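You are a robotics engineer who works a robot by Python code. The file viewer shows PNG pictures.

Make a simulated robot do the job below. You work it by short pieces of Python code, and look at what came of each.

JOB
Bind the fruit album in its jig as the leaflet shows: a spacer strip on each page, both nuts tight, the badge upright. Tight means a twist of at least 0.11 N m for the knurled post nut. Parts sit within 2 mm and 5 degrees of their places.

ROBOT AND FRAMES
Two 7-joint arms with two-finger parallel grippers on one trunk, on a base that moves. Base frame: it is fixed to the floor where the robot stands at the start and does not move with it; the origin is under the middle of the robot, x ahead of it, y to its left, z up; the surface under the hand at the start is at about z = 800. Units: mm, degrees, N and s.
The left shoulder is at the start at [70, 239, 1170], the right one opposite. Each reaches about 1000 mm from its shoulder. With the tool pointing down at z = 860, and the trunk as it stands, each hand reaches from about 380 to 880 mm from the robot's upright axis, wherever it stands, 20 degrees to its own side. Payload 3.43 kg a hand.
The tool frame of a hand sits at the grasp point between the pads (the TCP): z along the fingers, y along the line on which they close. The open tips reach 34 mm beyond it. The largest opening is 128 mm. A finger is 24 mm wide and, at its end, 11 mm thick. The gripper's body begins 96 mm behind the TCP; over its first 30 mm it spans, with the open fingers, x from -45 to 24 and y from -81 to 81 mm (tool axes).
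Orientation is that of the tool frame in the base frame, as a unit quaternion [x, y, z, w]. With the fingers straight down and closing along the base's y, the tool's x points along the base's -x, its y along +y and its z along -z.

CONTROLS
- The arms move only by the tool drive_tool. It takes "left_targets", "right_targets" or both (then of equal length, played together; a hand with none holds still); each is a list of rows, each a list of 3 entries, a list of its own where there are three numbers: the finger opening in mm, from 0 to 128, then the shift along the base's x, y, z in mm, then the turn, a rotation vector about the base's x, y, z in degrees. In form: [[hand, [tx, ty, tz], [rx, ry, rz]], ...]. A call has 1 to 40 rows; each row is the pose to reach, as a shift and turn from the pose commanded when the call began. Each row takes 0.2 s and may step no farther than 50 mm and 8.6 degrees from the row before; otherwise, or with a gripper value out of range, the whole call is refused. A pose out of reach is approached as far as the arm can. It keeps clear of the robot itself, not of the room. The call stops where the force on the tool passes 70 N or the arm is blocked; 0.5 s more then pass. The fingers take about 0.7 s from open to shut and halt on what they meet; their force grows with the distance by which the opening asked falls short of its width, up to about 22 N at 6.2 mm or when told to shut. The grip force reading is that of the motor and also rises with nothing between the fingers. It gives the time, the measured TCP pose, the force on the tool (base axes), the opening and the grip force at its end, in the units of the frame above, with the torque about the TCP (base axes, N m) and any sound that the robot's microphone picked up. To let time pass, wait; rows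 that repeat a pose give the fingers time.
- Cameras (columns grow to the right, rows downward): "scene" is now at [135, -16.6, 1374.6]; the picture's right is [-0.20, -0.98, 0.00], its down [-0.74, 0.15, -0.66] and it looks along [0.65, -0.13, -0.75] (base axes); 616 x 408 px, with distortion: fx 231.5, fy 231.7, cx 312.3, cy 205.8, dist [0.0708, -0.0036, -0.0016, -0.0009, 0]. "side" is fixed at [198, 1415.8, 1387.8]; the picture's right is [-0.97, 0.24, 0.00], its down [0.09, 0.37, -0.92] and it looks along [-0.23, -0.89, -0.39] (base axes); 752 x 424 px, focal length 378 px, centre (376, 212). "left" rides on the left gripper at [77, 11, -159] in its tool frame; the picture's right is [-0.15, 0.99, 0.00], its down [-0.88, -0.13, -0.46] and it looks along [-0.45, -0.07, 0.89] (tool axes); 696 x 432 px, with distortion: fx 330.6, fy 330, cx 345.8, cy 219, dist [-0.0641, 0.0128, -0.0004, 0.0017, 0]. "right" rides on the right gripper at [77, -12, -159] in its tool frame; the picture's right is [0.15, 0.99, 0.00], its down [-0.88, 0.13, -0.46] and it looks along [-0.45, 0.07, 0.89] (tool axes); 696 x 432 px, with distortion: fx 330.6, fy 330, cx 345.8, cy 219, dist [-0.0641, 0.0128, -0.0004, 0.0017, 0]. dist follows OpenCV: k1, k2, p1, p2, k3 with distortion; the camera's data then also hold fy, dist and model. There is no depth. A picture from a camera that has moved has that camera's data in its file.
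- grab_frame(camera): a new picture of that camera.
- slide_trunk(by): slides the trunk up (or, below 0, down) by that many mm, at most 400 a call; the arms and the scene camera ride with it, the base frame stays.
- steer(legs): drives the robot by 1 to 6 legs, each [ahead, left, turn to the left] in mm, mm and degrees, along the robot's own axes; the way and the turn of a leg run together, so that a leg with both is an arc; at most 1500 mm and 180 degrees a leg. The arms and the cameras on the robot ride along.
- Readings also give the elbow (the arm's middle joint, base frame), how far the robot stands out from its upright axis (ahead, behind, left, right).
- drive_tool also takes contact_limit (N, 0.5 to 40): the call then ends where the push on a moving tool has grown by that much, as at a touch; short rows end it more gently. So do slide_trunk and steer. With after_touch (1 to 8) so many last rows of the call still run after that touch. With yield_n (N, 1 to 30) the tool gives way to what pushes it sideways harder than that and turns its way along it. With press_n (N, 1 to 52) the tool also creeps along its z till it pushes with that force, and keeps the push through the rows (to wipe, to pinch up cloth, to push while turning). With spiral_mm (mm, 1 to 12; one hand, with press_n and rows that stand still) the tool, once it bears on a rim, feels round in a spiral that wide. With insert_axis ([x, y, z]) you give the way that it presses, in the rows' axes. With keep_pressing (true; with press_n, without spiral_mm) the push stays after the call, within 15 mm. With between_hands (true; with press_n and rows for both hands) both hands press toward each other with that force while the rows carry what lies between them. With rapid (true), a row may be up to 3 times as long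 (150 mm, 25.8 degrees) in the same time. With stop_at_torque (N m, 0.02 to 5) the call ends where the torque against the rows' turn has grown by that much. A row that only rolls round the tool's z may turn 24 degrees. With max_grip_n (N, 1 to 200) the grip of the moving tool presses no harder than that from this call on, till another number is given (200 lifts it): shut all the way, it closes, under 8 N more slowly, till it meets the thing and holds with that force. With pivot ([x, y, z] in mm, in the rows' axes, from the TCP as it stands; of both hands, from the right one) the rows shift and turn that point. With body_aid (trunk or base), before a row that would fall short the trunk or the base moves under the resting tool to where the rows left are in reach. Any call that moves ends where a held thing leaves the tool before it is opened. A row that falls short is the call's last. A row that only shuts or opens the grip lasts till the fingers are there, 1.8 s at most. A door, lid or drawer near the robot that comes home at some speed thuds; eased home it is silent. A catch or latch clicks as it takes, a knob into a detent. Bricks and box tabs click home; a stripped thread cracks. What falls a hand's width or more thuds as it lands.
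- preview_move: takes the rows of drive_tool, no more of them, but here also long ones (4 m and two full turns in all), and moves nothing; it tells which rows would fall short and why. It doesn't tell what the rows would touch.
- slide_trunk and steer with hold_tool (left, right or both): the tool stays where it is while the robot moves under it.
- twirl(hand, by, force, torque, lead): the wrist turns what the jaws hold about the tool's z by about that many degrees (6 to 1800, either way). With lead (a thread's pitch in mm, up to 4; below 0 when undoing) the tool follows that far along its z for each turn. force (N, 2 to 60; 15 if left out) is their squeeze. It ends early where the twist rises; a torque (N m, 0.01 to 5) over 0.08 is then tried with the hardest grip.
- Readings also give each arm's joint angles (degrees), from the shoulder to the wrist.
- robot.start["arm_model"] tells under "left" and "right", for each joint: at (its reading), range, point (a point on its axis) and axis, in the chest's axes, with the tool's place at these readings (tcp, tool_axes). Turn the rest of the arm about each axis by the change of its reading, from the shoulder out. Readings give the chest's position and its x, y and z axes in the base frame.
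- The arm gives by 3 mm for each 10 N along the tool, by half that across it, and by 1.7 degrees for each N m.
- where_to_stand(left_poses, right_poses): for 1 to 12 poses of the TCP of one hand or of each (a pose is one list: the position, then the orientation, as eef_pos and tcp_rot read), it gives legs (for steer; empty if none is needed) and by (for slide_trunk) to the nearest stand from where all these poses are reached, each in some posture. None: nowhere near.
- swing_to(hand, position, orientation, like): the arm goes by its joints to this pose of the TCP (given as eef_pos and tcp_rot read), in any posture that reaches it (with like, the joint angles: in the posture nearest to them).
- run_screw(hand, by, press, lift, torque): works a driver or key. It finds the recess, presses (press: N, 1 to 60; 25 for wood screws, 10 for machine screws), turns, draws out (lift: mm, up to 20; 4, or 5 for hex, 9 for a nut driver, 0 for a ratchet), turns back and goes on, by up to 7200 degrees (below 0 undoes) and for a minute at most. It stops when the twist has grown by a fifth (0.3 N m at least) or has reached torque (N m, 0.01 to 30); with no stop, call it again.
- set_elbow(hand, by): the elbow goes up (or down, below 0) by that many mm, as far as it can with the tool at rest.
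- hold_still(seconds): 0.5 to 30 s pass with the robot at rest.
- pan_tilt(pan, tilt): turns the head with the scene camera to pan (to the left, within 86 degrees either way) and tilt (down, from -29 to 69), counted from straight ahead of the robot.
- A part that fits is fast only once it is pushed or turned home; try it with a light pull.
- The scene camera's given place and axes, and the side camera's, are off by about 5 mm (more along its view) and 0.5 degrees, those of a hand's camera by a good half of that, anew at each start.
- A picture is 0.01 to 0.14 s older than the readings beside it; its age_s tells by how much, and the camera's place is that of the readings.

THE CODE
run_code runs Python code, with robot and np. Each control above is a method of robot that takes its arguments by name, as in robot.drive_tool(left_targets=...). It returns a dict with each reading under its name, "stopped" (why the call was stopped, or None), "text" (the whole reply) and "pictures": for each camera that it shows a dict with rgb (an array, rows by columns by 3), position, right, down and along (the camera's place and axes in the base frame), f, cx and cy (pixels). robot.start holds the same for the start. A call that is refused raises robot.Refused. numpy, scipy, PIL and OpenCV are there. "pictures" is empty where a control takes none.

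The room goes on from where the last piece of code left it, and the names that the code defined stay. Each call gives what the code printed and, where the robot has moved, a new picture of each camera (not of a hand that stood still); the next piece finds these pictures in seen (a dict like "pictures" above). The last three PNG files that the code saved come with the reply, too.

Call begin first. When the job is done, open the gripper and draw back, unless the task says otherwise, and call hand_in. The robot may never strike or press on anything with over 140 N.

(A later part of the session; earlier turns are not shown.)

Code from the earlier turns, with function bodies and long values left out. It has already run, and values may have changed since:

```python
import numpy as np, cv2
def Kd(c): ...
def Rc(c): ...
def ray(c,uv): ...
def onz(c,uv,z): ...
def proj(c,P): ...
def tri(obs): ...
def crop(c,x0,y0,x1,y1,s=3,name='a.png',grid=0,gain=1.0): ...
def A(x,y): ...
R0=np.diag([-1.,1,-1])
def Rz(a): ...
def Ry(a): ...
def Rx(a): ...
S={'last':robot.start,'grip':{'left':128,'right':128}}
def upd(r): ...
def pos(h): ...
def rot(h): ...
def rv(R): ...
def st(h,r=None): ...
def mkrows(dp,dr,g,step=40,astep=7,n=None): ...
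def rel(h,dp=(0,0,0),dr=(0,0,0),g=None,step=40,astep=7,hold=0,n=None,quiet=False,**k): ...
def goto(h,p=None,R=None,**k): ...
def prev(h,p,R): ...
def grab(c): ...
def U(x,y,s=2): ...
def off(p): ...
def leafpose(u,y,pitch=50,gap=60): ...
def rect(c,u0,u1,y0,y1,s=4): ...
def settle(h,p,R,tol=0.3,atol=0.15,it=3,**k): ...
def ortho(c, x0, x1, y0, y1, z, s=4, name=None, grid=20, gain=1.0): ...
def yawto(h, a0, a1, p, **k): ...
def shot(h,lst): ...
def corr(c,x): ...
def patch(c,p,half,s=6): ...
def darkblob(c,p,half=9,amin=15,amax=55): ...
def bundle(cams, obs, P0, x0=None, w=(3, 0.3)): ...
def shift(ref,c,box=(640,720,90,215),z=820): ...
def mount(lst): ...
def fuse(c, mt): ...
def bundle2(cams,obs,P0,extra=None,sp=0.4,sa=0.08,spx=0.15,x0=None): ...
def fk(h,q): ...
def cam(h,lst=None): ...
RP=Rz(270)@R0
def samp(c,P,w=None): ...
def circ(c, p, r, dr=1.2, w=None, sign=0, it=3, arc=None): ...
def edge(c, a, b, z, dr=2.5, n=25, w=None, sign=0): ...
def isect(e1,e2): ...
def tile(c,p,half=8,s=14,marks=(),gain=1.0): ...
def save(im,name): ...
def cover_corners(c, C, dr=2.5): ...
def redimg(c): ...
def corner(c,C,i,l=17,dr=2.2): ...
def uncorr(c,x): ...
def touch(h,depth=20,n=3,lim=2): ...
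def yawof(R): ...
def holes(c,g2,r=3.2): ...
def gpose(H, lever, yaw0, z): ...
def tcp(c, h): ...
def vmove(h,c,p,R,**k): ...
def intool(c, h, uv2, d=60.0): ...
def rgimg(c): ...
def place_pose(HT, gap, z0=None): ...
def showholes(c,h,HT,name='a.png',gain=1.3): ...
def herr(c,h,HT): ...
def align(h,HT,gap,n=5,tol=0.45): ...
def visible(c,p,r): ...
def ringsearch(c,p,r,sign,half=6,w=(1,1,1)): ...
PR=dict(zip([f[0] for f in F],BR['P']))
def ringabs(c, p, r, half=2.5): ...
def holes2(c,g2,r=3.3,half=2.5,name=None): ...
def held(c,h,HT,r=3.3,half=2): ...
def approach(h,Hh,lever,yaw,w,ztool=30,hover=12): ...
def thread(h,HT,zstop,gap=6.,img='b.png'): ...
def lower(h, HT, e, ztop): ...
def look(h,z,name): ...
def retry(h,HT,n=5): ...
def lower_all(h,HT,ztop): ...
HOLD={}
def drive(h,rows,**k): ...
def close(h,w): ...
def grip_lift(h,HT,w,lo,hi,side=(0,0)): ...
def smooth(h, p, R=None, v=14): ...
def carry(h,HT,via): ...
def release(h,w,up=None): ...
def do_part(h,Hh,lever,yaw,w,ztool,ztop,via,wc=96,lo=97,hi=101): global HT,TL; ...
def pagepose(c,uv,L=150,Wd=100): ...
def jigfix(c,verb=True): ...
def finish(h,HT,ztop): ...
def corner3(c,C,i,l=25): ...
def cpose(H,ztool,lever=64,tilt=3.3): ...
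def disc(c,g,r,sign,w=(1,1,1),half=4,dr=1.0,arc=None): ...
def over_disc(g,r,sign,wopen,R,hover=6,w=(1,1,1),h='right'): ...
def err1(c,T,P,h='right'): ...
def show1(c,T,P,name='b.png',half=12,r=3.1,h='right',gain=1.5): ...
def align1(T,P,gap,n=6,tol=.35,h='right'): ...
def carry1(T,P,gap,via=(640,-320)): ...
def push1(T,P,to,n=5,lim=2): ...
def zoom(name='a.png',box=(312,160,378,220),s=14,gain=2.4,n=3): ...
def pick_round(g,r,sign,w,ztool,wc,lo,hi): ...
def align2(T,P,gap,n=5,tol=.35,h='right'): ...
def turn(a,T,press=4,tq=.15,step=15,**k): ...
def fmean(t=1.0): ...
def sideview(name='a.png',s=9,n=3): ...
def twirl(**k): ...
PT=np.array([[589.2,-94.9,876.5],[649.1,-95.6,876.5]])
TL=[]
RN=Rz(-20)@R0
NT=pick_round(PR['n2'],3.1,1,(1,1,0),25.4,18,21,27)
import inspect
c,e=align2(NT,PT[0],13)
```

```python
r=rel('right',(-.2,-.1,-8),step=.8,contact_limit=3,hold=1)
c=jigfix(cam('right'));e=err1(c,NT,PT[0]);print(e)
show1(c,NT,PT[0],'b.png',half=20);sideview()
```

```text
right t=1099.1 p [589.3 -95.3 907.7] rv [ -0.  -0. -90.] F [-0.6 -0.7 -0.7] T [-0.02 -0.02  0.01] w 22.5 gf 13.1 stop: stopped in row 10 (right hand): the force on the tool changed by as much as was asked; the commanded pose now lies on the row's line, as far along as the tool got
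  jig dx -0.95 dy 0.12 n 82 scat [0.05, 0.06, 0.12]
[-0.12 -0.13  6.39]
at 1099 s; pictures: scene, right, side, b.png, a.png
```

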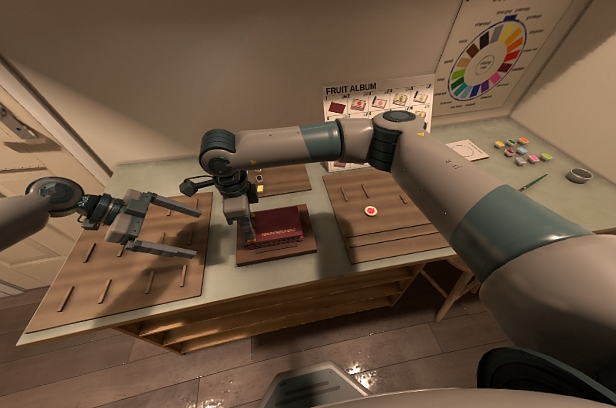

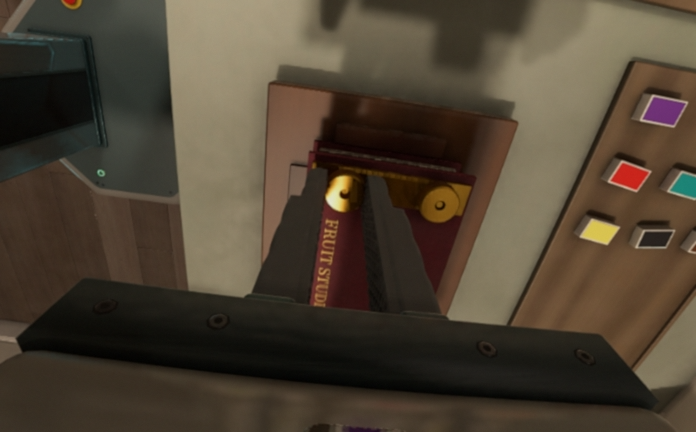

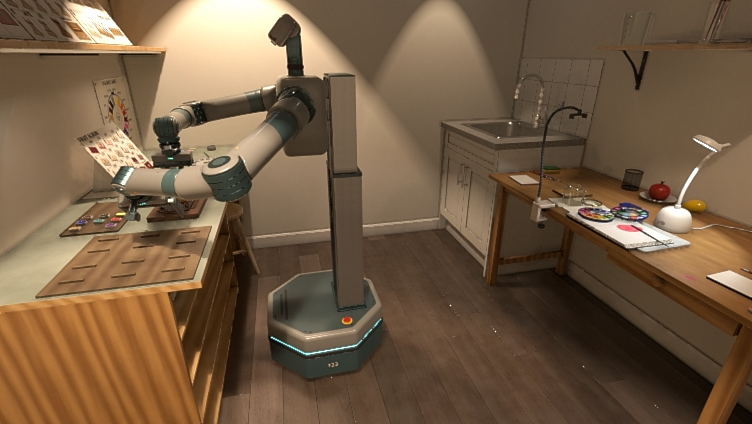

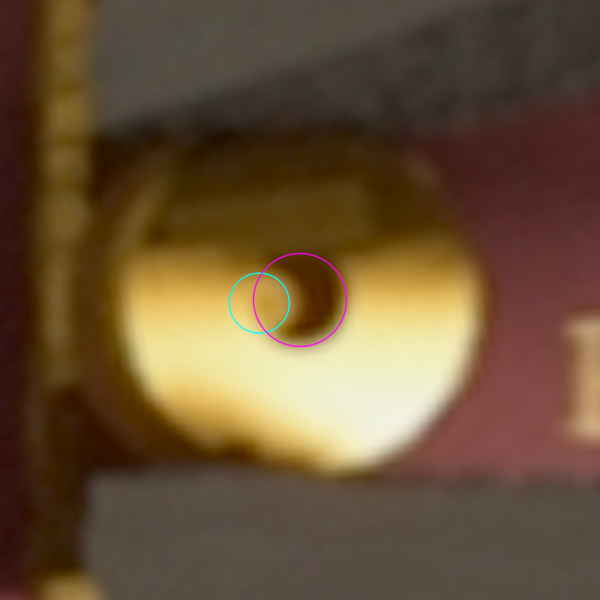

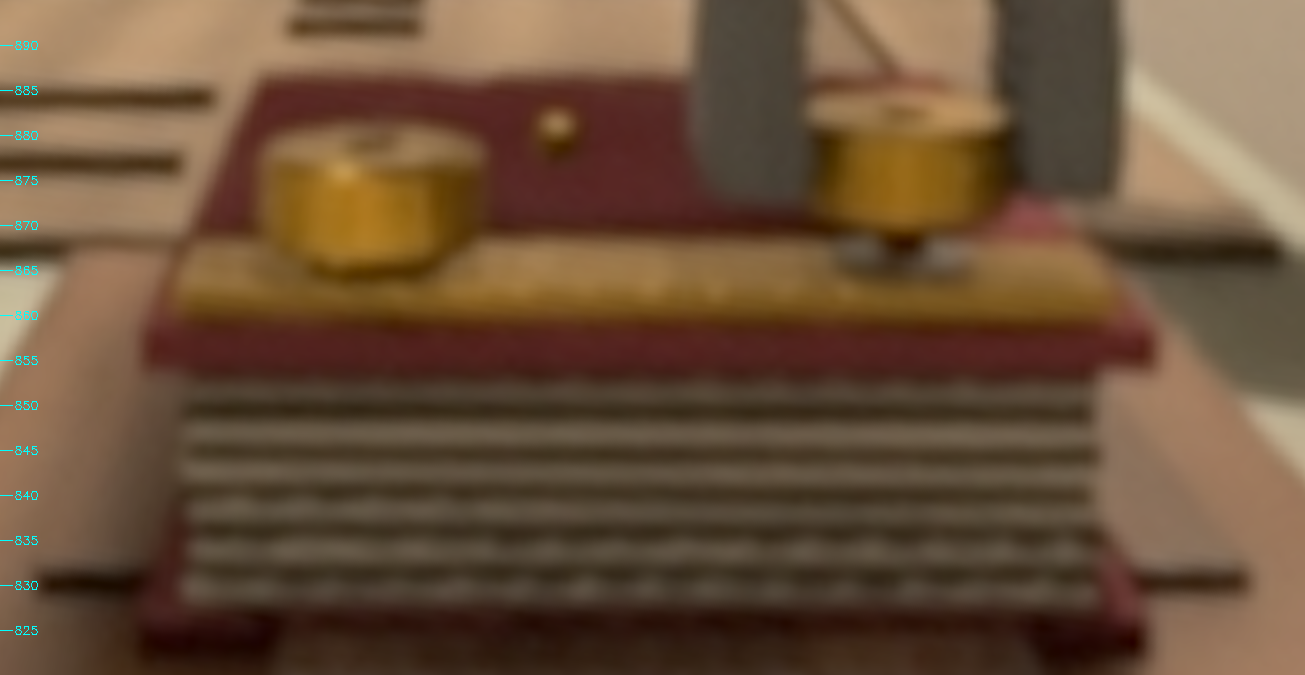

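```python
HOLD.pop('right',None)
r=turn(-140,NT,step=8)
print(r['text'][:300])
f0=fmean()
rel('right',(0,0,2.0),step=.7,hold=1,quiet=True)
f1=fmean()
print(f0,f1)
sideview()
```

```text
right t=1103.3 p [588.3 -93.7 906.2] rv [ -0.29   0.   130.35] F [-0.6 -0.2  3.4] T [ 0.01  0.   -0.01] w 22.5 gf 13.1 stop: None
time_s: 1103.3
left_eef_pos: [625.6, 76.3, 885.6]
left_tcp_rot: [0.654, 0.653, -0.27, 0.271]
left_force: [1.3, -0.1, -0.3]
left_torque: [-0.01, 0.03, 0.01]
left_grip_width: 128.0
left_gripper_force: 0.1
left_joint angles: [56.1, 60.9, -67.4, 99.5, 113.4, -61.3, -66.1]
left_elbow: [331.6, 415.3, 1095
right t=1104.3 p [588.3 -93.6 906.2] rv [ -0.29   0.   130.2 ] F [ 0.1 -1.1  2.2] T [ 0.01 -0.02  0.01] w 22.5 gf 12.7 stop: None
right t=1106.2 p [588.3 -93.6 906.3] rv [ -0.29   0.   130.35] F [ 0.1 -0.9 -0.6] T [ 0.02 -0.02  0.01] w 22.5 gf 13.4 stop: None
[ 0.1 -1.1  2.2] [ 0.1 -0.9 -0.6]
at 1106 s; pictures: scene, right, side, a.png
```

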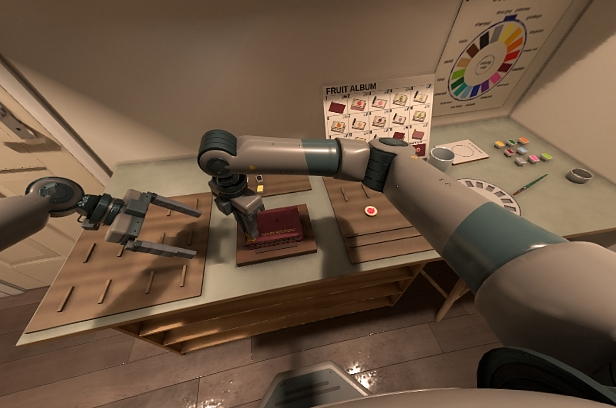

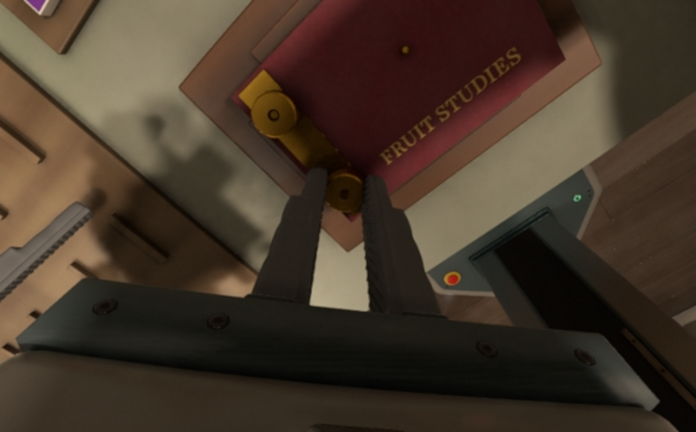

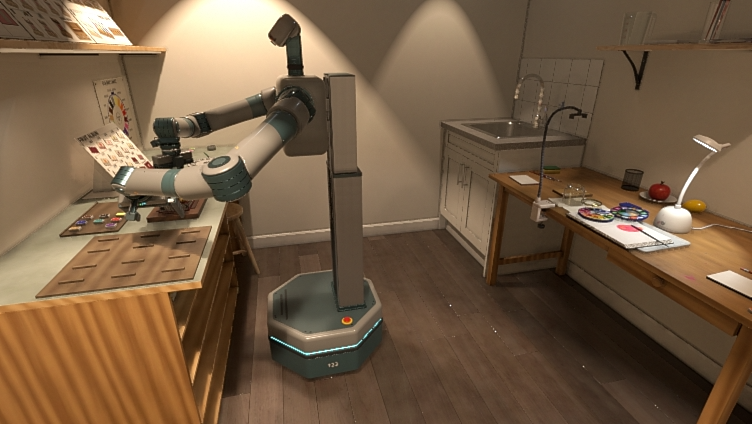

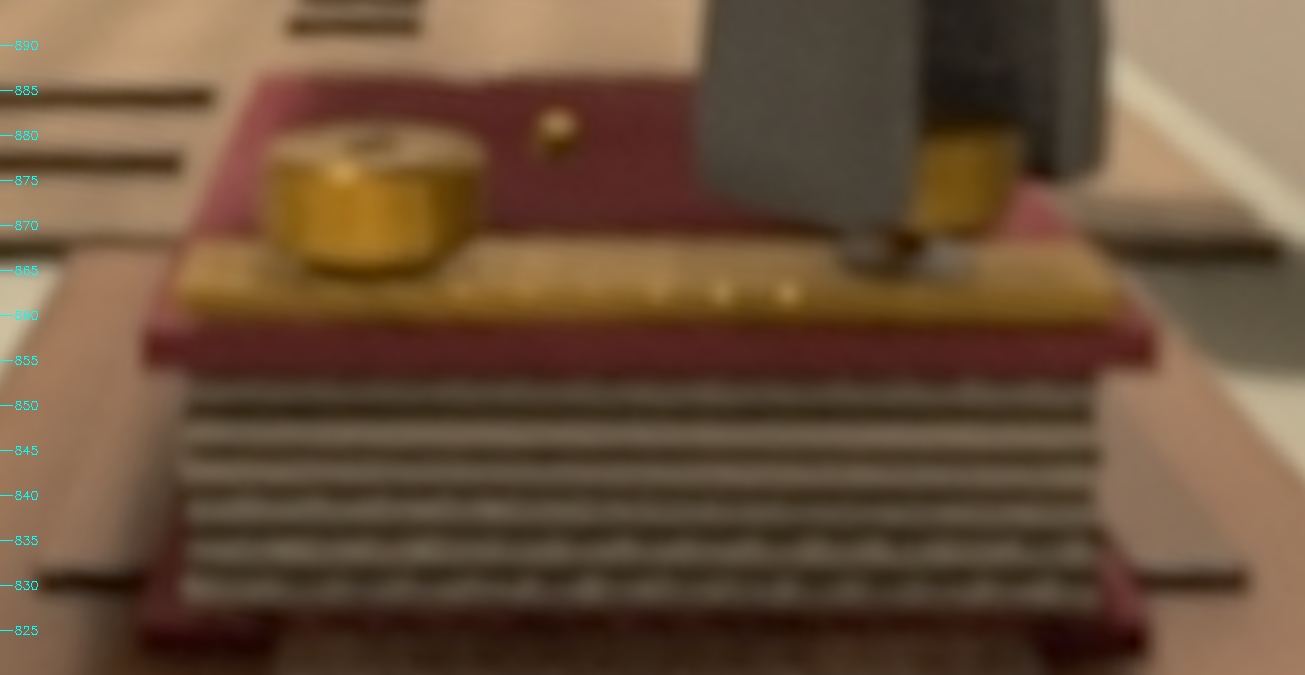

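```python
rel('right',(0,0,1.5),step=.5,hold=1,quiet=True)
f1=fmean()
rel('right',(0,0,-1.5),step=.7,hold=1,quiet=True)
f2=fmean()
c=cam('right');print(err1(c,NT,PT[0]))
sideview()
```

```text
right t=1108.2 p [588.3 -93.6 906.3] rv [ -0.29   0.   130.35] F [ 1.3 -1.1 -3.6] T [ 0.03 -0.03 -0.02] w 22.5 gf 13.3 stop: None
right t=1110.1 p [588.  -93.5 906.3] rv [ -0.29  -0.14 130.35] F [ 1.9 -2.2 -0.9] T [ 0.03 -0.03  0.  ] w 22.5 gf 13.0 stop: None
[-0.99 -0.39  5.37]
at 1110 s; pictures: scene, side, a.png
```

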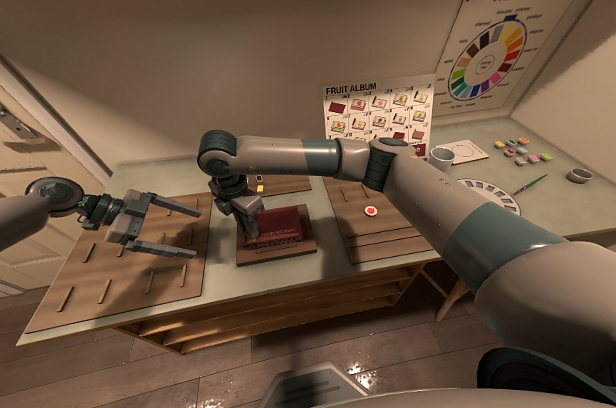

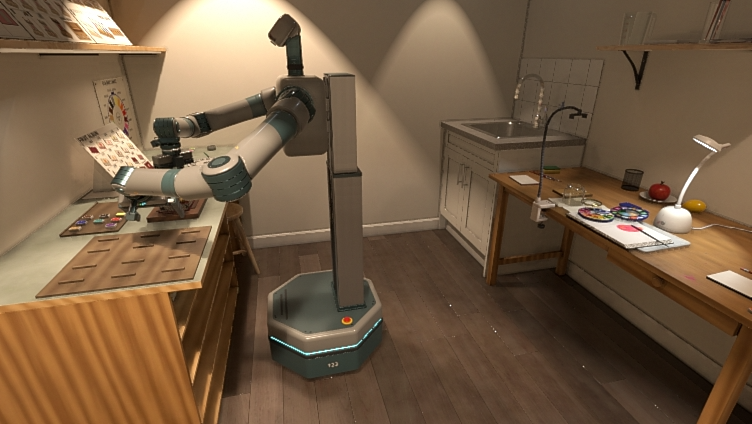

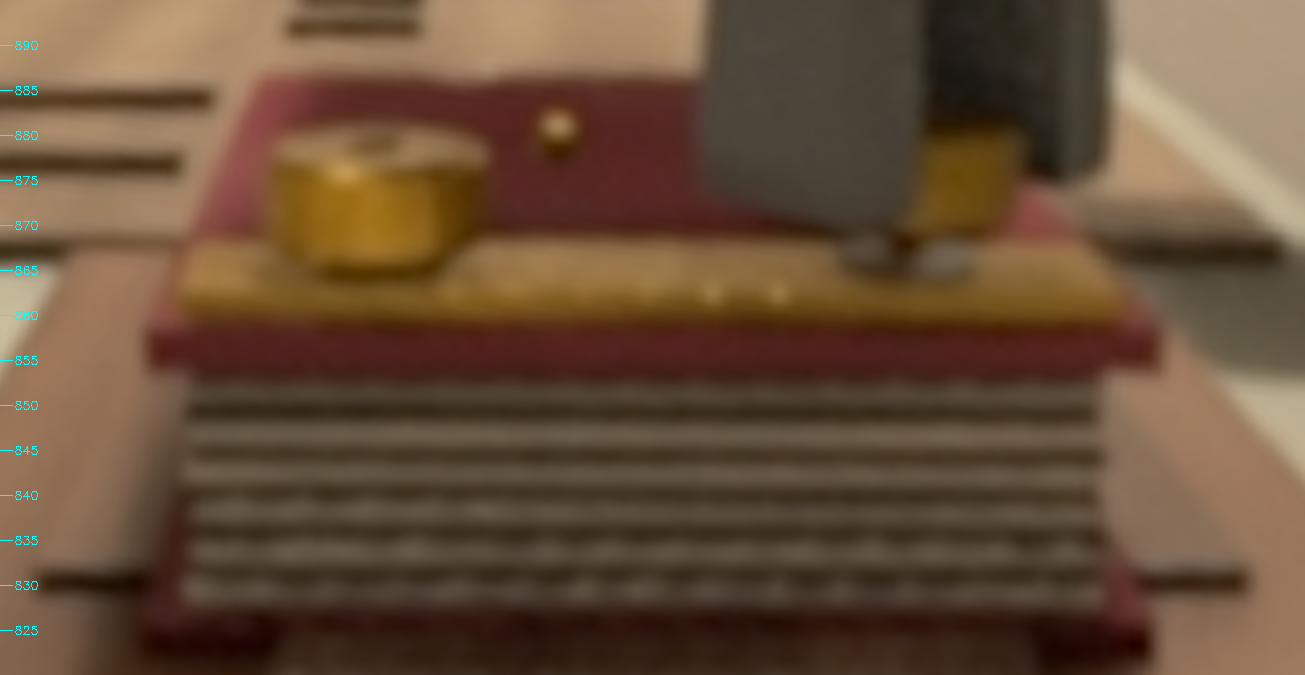

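```python
rel('right',(.6,-.6,0),hold=2,quiet=True)
f2=fmean()
r=twirl(by=720,force=15,lead=0.8)
sideview()
```

```text
right t=1111.8 p [588.1 -93.5 906.2] rv [ -0.29   0.   130.35] F [-1.9 -1.   2.9] T [ 0.01 -0.02  0.  ] w 22.5 gf 13.6 stop: None
right t=1154.6 p [588.7 -94.3 904.5] rv [  0.14   0.43 130.61] F [-0.3  0.6 -0.8] T [0.01 0.02 0.  ] w 35.7 gf 0.0 stop: None
['fingers rolled: 720.0', 'strokes: 5']
at 1155 s; pictures: scene, right, side, a.png
```

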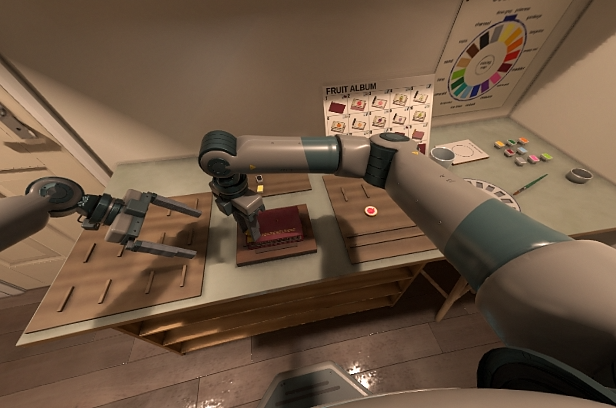

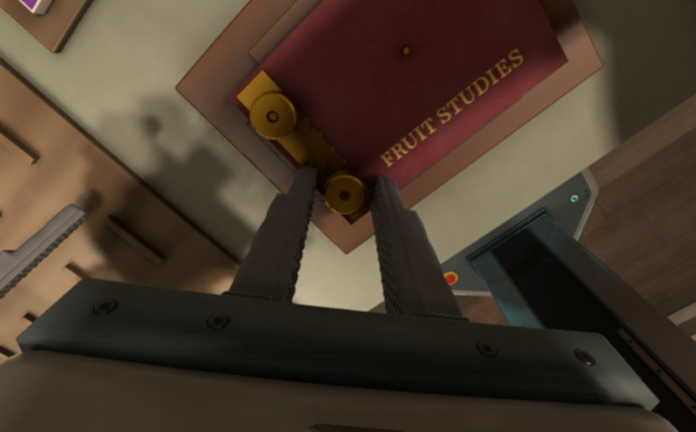

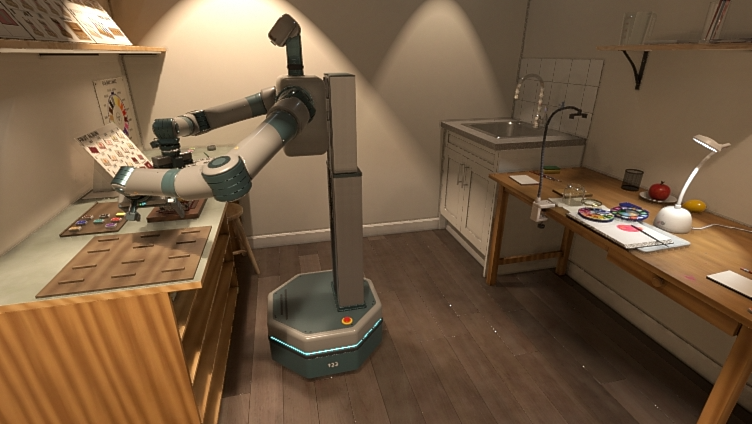

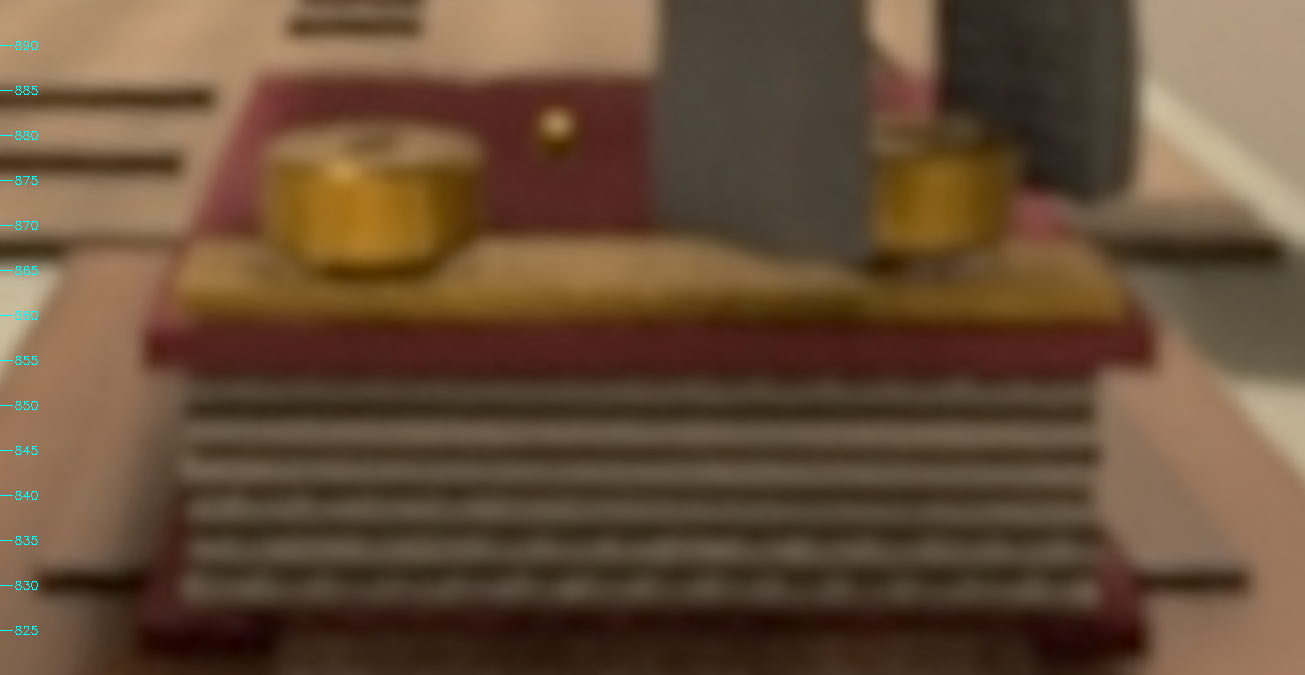

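```python
r=twirl(by=1300,force=15,lead=0.8,torque=0.18)
print(r['stopped'])
sideview()
```

```text
right t=1201.1 p [587.2 -94.5 901. ] rv [ -1.41  -0.51 -93.4 ] F [ 0.7 -0.4 -0.6] T [0. 0. 0.] w 36.0 gf 0.2 stop: the twist at the wrist rose to the torque asked for
['fingers rolled: 561.0', 'strokes: 6', 'stopped: the twist at the wrist rose to the torque asked for']
the twist at the wrist rose to the torque asked for
at 1201 s; pictures: scene, right, side, a.png
```

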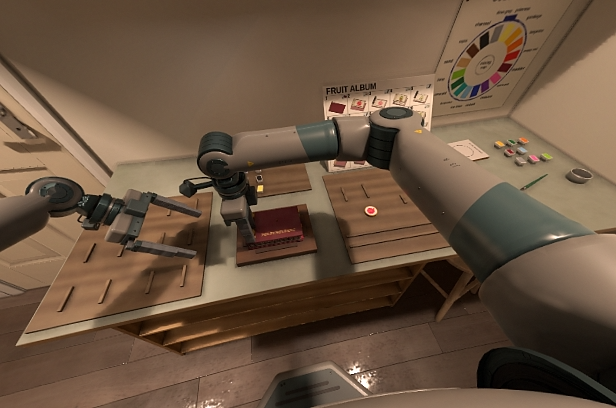

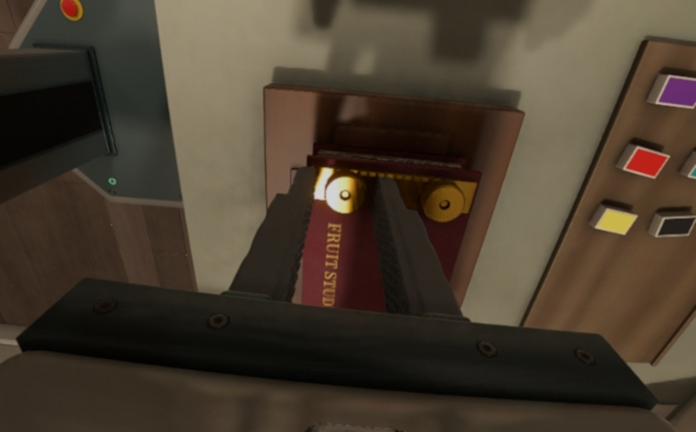

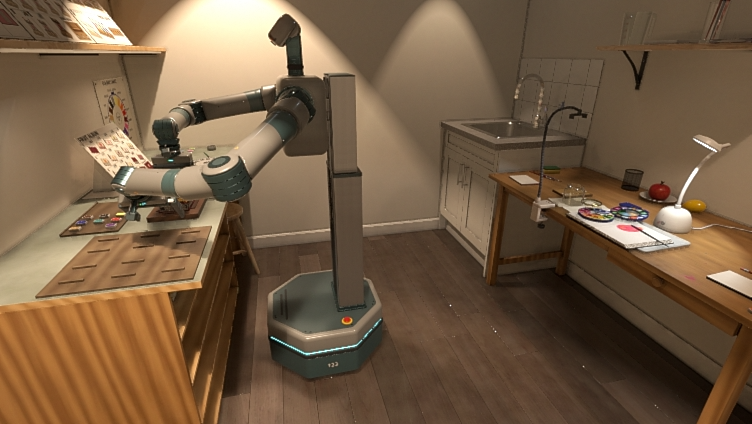

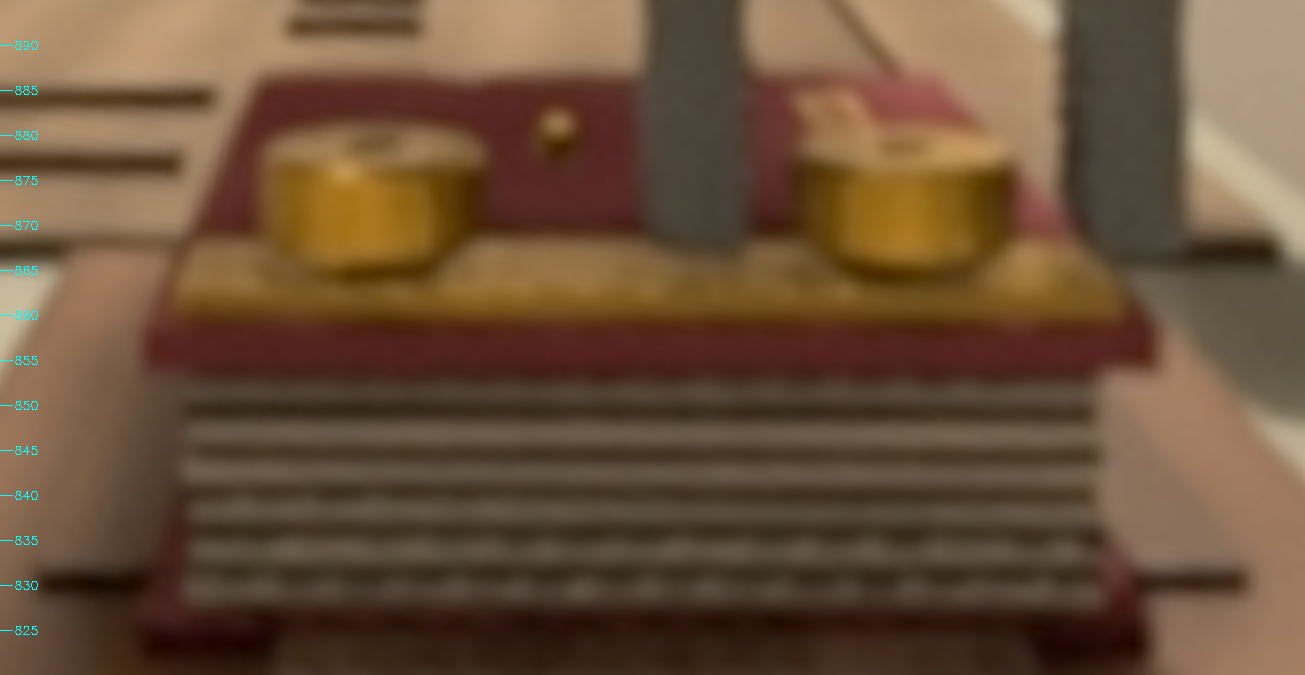

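```python
rel('right',(0,0,3),hold=1,quiet=True)
def centre_nut(g,zt=23.5):
    for k in range(4):
        c=cam('right');o=disc(c,g,2.9,1,(1,1,1),half=3)
        p0,Rt=tcp(c,'right');T=(o[0]-p0)@Rt;print('nut',o[0],'in tool',T,o[1:])
        if k and abs(T[0])<.6 and abs(T[1])<.6 and abs(T[2]-zt)<1 or k==3: break
        vmove('right',c,o[0]+[0,0,zt],RP,hold=2,step=2,quiet=True)
    return c,o
TL=[]
c=cam('right');o=disc(c,np.array([588.5,-94.9,879.]),2.9,1,(1,1,1),half=3);p0,Rt=tcp(c,'right');print(o,(o[0]-p0)@Rt)
o2=disc(c,np.array([649,-95.6,879.]),2.9,1,(1,1,1),half=3);print(o2)
save(np.hstack(TL),'b.png')
ortho(c,560,680,-125,-70,879,8,'a.png',10,1.3)
```

```text
(array([586.87, -92.74, 879.  ]), np.float64(3.235644404203217), 0.07231698787143781) [ 1.35  0.09 24.52]
(array([646.28, -93.69, 879.  ]), np.float64(3.270327616769189), 0.08124555427155156)
at 1202 s; pictures: scene, side, b.png, a.png
```

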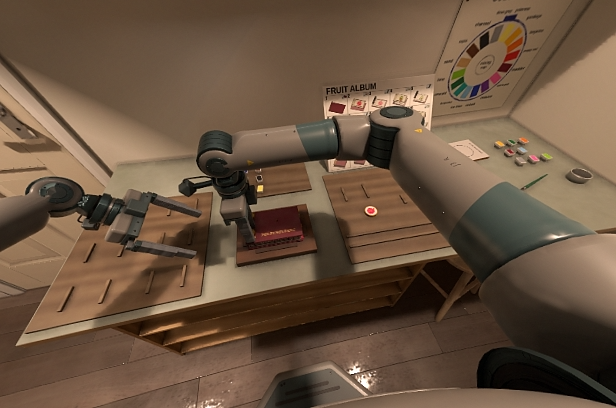

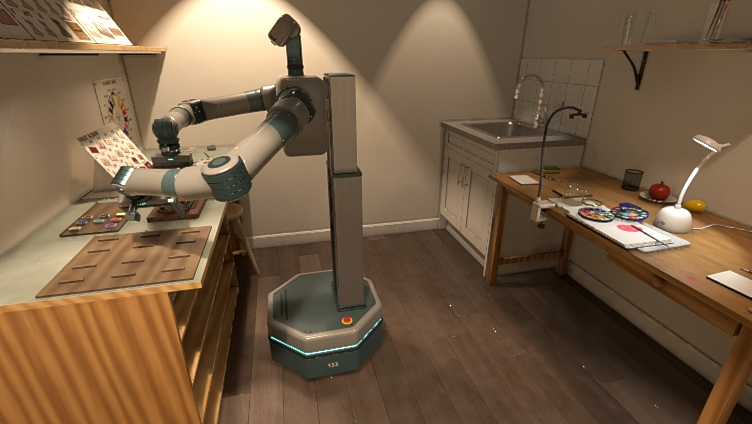

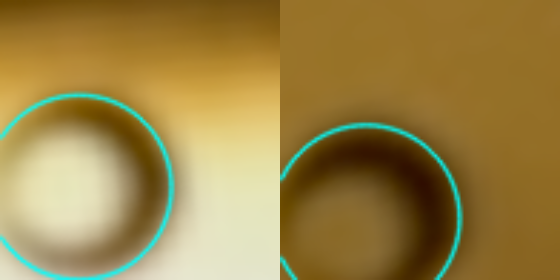

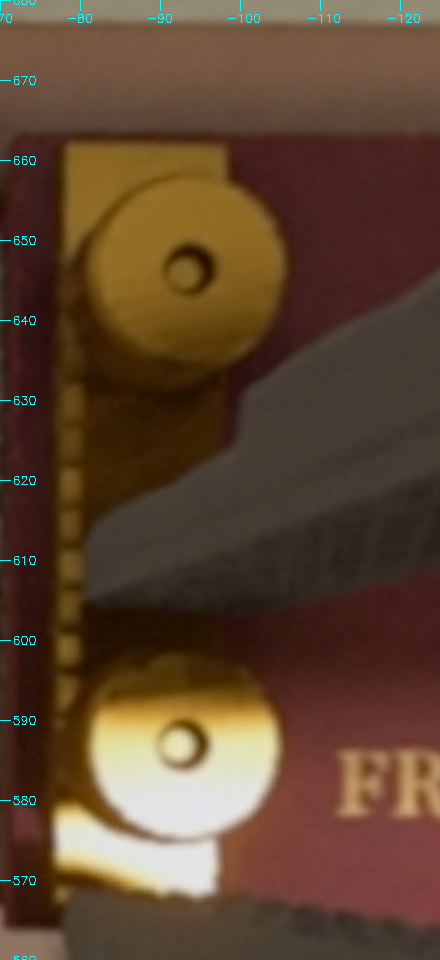

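```python
def twist_test(T,lim=.19,step=2,n=12):
    g=float(S['grip']['right']);t0=np.array(upd(robot.hold_still(seconds=.8))['right_torque']);print('T0',t0)
    for k in range(n):
        pv=rot('right')@np.array([T[0],T[1],0])
        r=upd(robot.drive_tool(right_targets=[[g,[0,0,0],[0,0,-step/2]]]+[[g,[0,0,0],[0,0,-step]]]*4,pivot=[float(v) for v in pv]))
        for l in r['text'].split('\n'):
            if any(w in l.lower() for w in ('sound','heard','thud','click','crack','microphone')): print('   SOUND:',l)
        print((k+1)*step,'T',r['right_torque'],'F',r['right_force'],'yaw %.1f'%rv(rot('right')@R0.T)[2],r['stopped'])
        if r['right_torque'][2]-t0[2]>=lim: break
    return r
close('right',15)
fmean()
r=twist_test([.7,.2])
sideview()
```

```text
right t=1203.8 p [587.5 -93.3 904.5] rv [ -1.28  -0.38 -93.24] F [ 0.  -0.7  0.3] T [-0.02 -0.02  0.05] w 22.5 gf 21.1 stop: None
right t=1204.9 p [587.5 -93.3 904.5] rv [ -1.28  -0.38 -93.24] F [ 0.8 -1.1  0.3] T [-0.03 -0.03  0.06] w 22.5 gf 21.9 stop: None
T0 [-0.02 -0.03  0.04]
2 T [0.05, -0.08, 0.29] F [2.3, 1.5, -0.4] yaw -94.8 None
at 1207 s; pictures: scene, right, side, a.png
```

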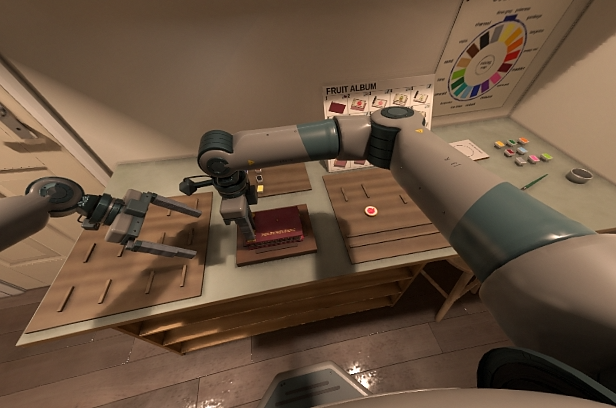

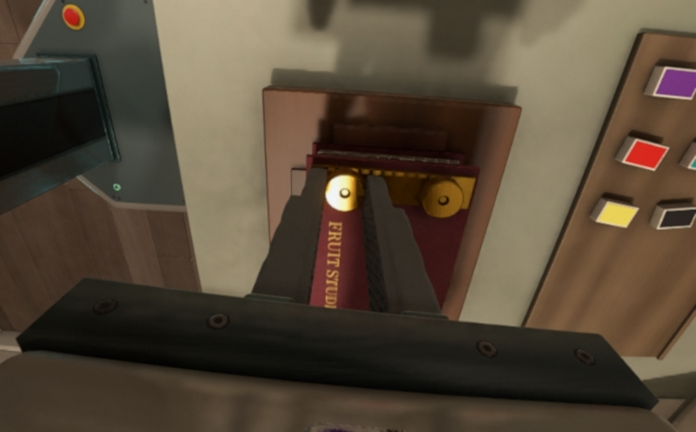

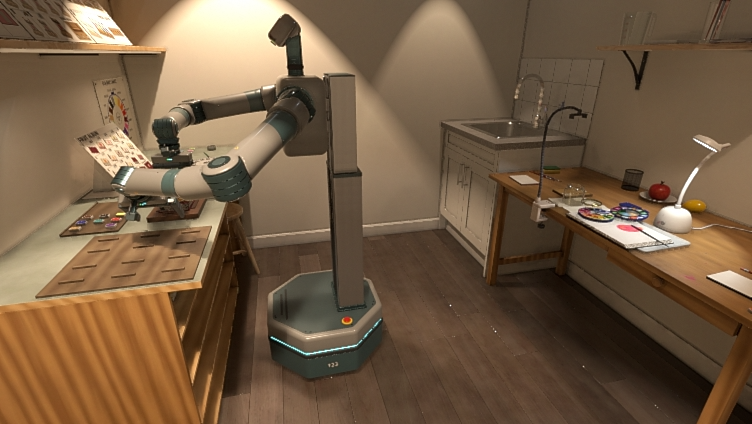

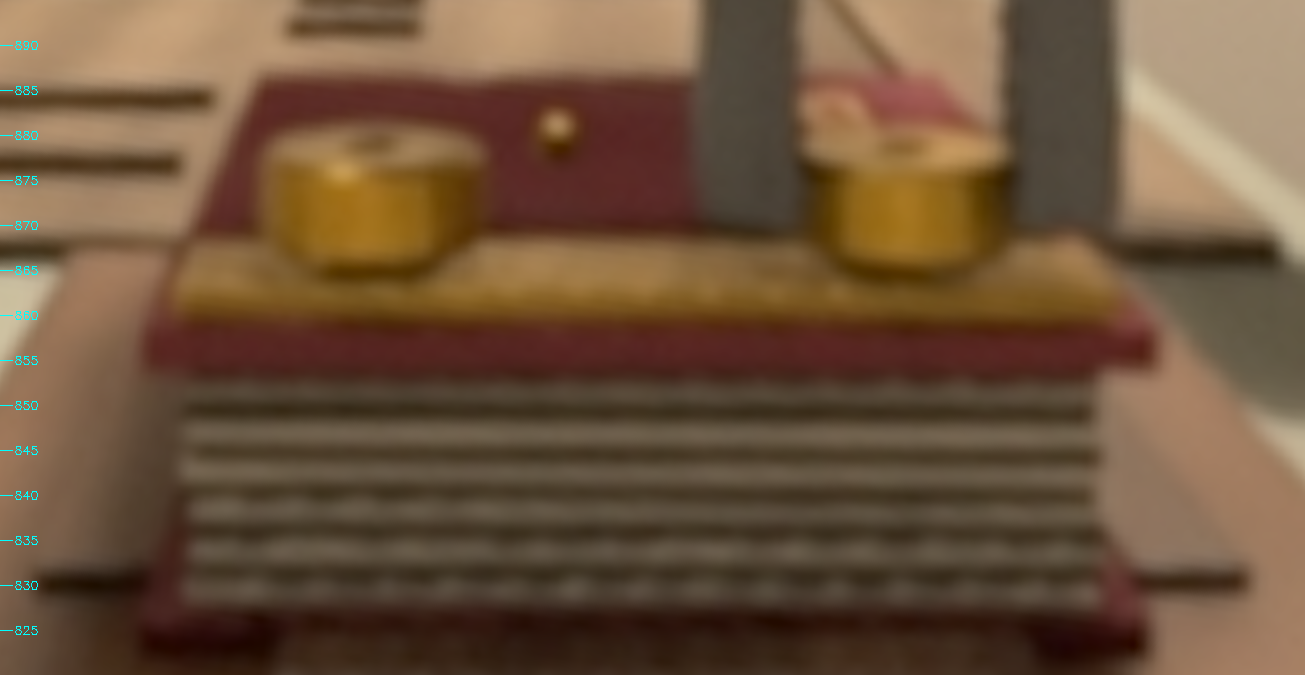

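```python
rel('right',(0,0,0),g=36,hold=3,quiet=True)
rel('right',(0,0,26),step=6,hold=1,quiet=True)
smooth('right',[648.5,-95.2,930],RP)
def centre_nut(g,zt=26):
    for k in range(4):
        c=cam('right');o=disc(c,g,3.2,1,(1,1,1),half=3.5)
        p0,Rt=tcp(c,'right');T=(o[0]-p0)@Rt;print('nut',o[0],'in tool',T,o[1:])
        if k and abs(T[0])<.7 and abs(T[1])<.6 and abs(T[2]-zt)<1 or k==3: break
        r=vmove('right',c,o[0]+[0,0,zt],RP,hold=2,step=3,contact_limit=3,quiet=True);assert not r['stopped']
    return c,o,T
TL=[]
c,o,T=centre_nut(np.array([648.5,-95.3,877.5]))
save(np.hstack(TL),'b.png');sideview()
```

```text
nut [646.96 -96.1  877.5 ] in tool [-0.8   0.75 55.34] (np.float64(3.1969781125736403), 0.17706927808347298)
nut [648.08 -96.3  877.5 ] in tool [ 0.93 -0.55 24.88] (np.float64(3.355827584321452), 0.13410145405343496)
nut [647.48 -96.39 877.5 ] in tool [ 0.72  0.42 26.16] (np.float64(3.2476843066358727), 0.12949855488064332)
nut [648.05 -97.12 877.5 ] in tool [-0.72 -0.2  25.68] (np.float64(3.3384018309220975), 0.13558684353411837)
at 1216 s; pictures: scene, right, side, b.png, a.png
```

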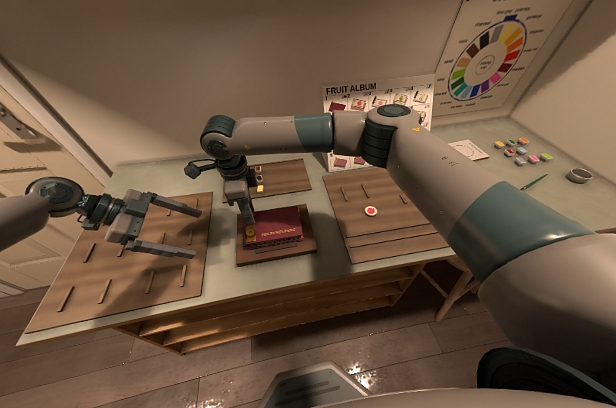

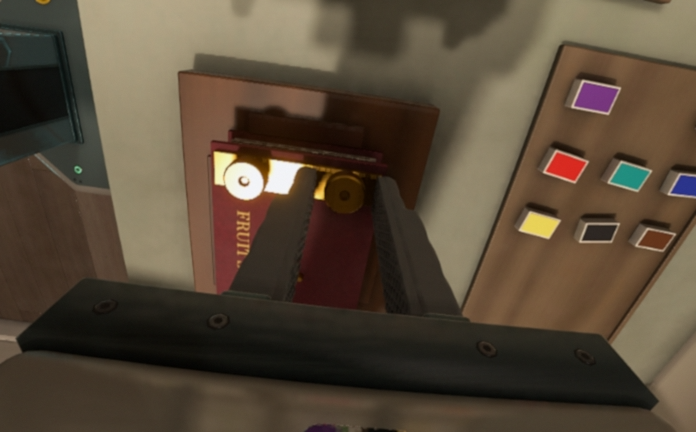

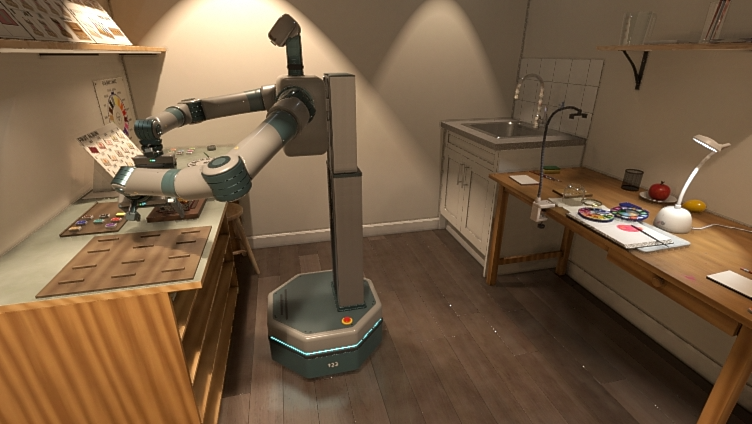

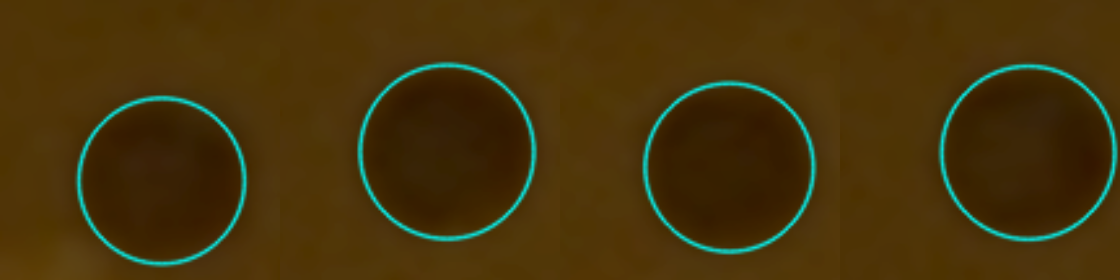

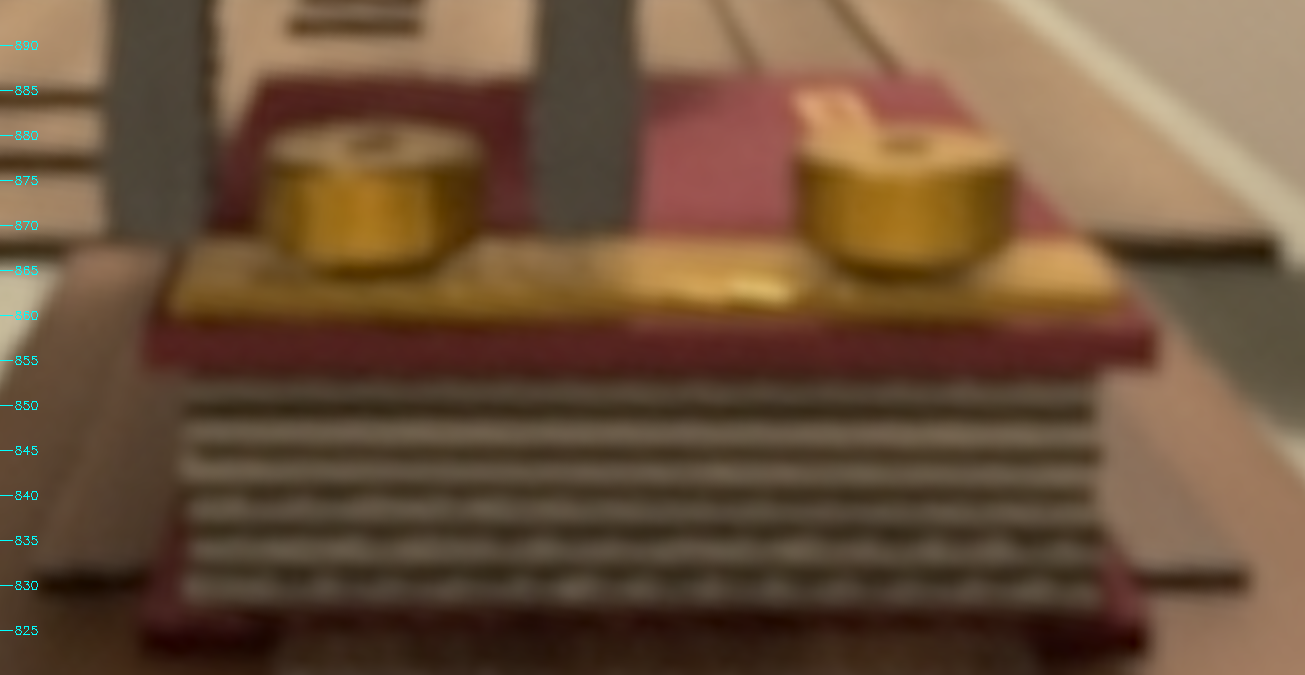

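```python
close('right',15)
r=twist_test(T,lim=.16,step=1,n=10)
rel('right',(0,0,0),g=36,hold=3,quiet=True)
rel('right',(0,0,40),step=6,hold=1)
sideview()
```

```text
right t=1217.7 p [649.  -96.3 903.4] rv [ -0.13  -0.13 -90.16] F [ 0.2 -1.1  0.3] T [ 0.01 -0.04 -0.01] w 23.9 gf 20.8 stop: None
T0 [ 0.01  0.01 -0.07]
1 T [-0.03, -0.03, 0.08] F [-0.2, -0.6, 0.3] yaw -91.1 None
2 T [-0.02, 0.0, 0.0] F [0.0, -0.8, -0.2] yaw -92.3 None
3 T [0.06, -0.05, 0.03] F [1.2, 0.9, -0.3] yaw -93.3 None
4 T [0.01, -0.02, -0.01] F [0.0, -0.3, -0.5] yaw -94.1 None
5 T [0.0, -0.04, 0.02] F [1.0, -0.6, -0.8] yaw -95.1 None
6 T [-0.05, 0.07, -0.12] F [-1.9, -1.5, -0.6] yaw -96.3 None
7 T [-0.01, -0.02, -0.02] F [-0.3, -0.3, -0.4] yaw -97.2 None
8 T [-0.02, 0.13, -0.07] F [-2.8, 0.5, 0.3] yaw -98.3 None
9 T [0.04, 0.07, -0.08] F [-2.9, 1.3, 0.0] yaw -99.2 None
10 T [0.05, -0.02, -0.09] F [0.5, 1.8, 0.7] yaw -100.3 None
right t=1233.4 p [650.1 -94.  943. ] rv [  -0.13   -0.   -100.3 ] F [-0.7 -0.1  0.7] T [ 0.02  0.01 -0.02] w 35.8 gf 0.0 stop: None
at 1233 s; pictures: scene, right, side, a.png
```

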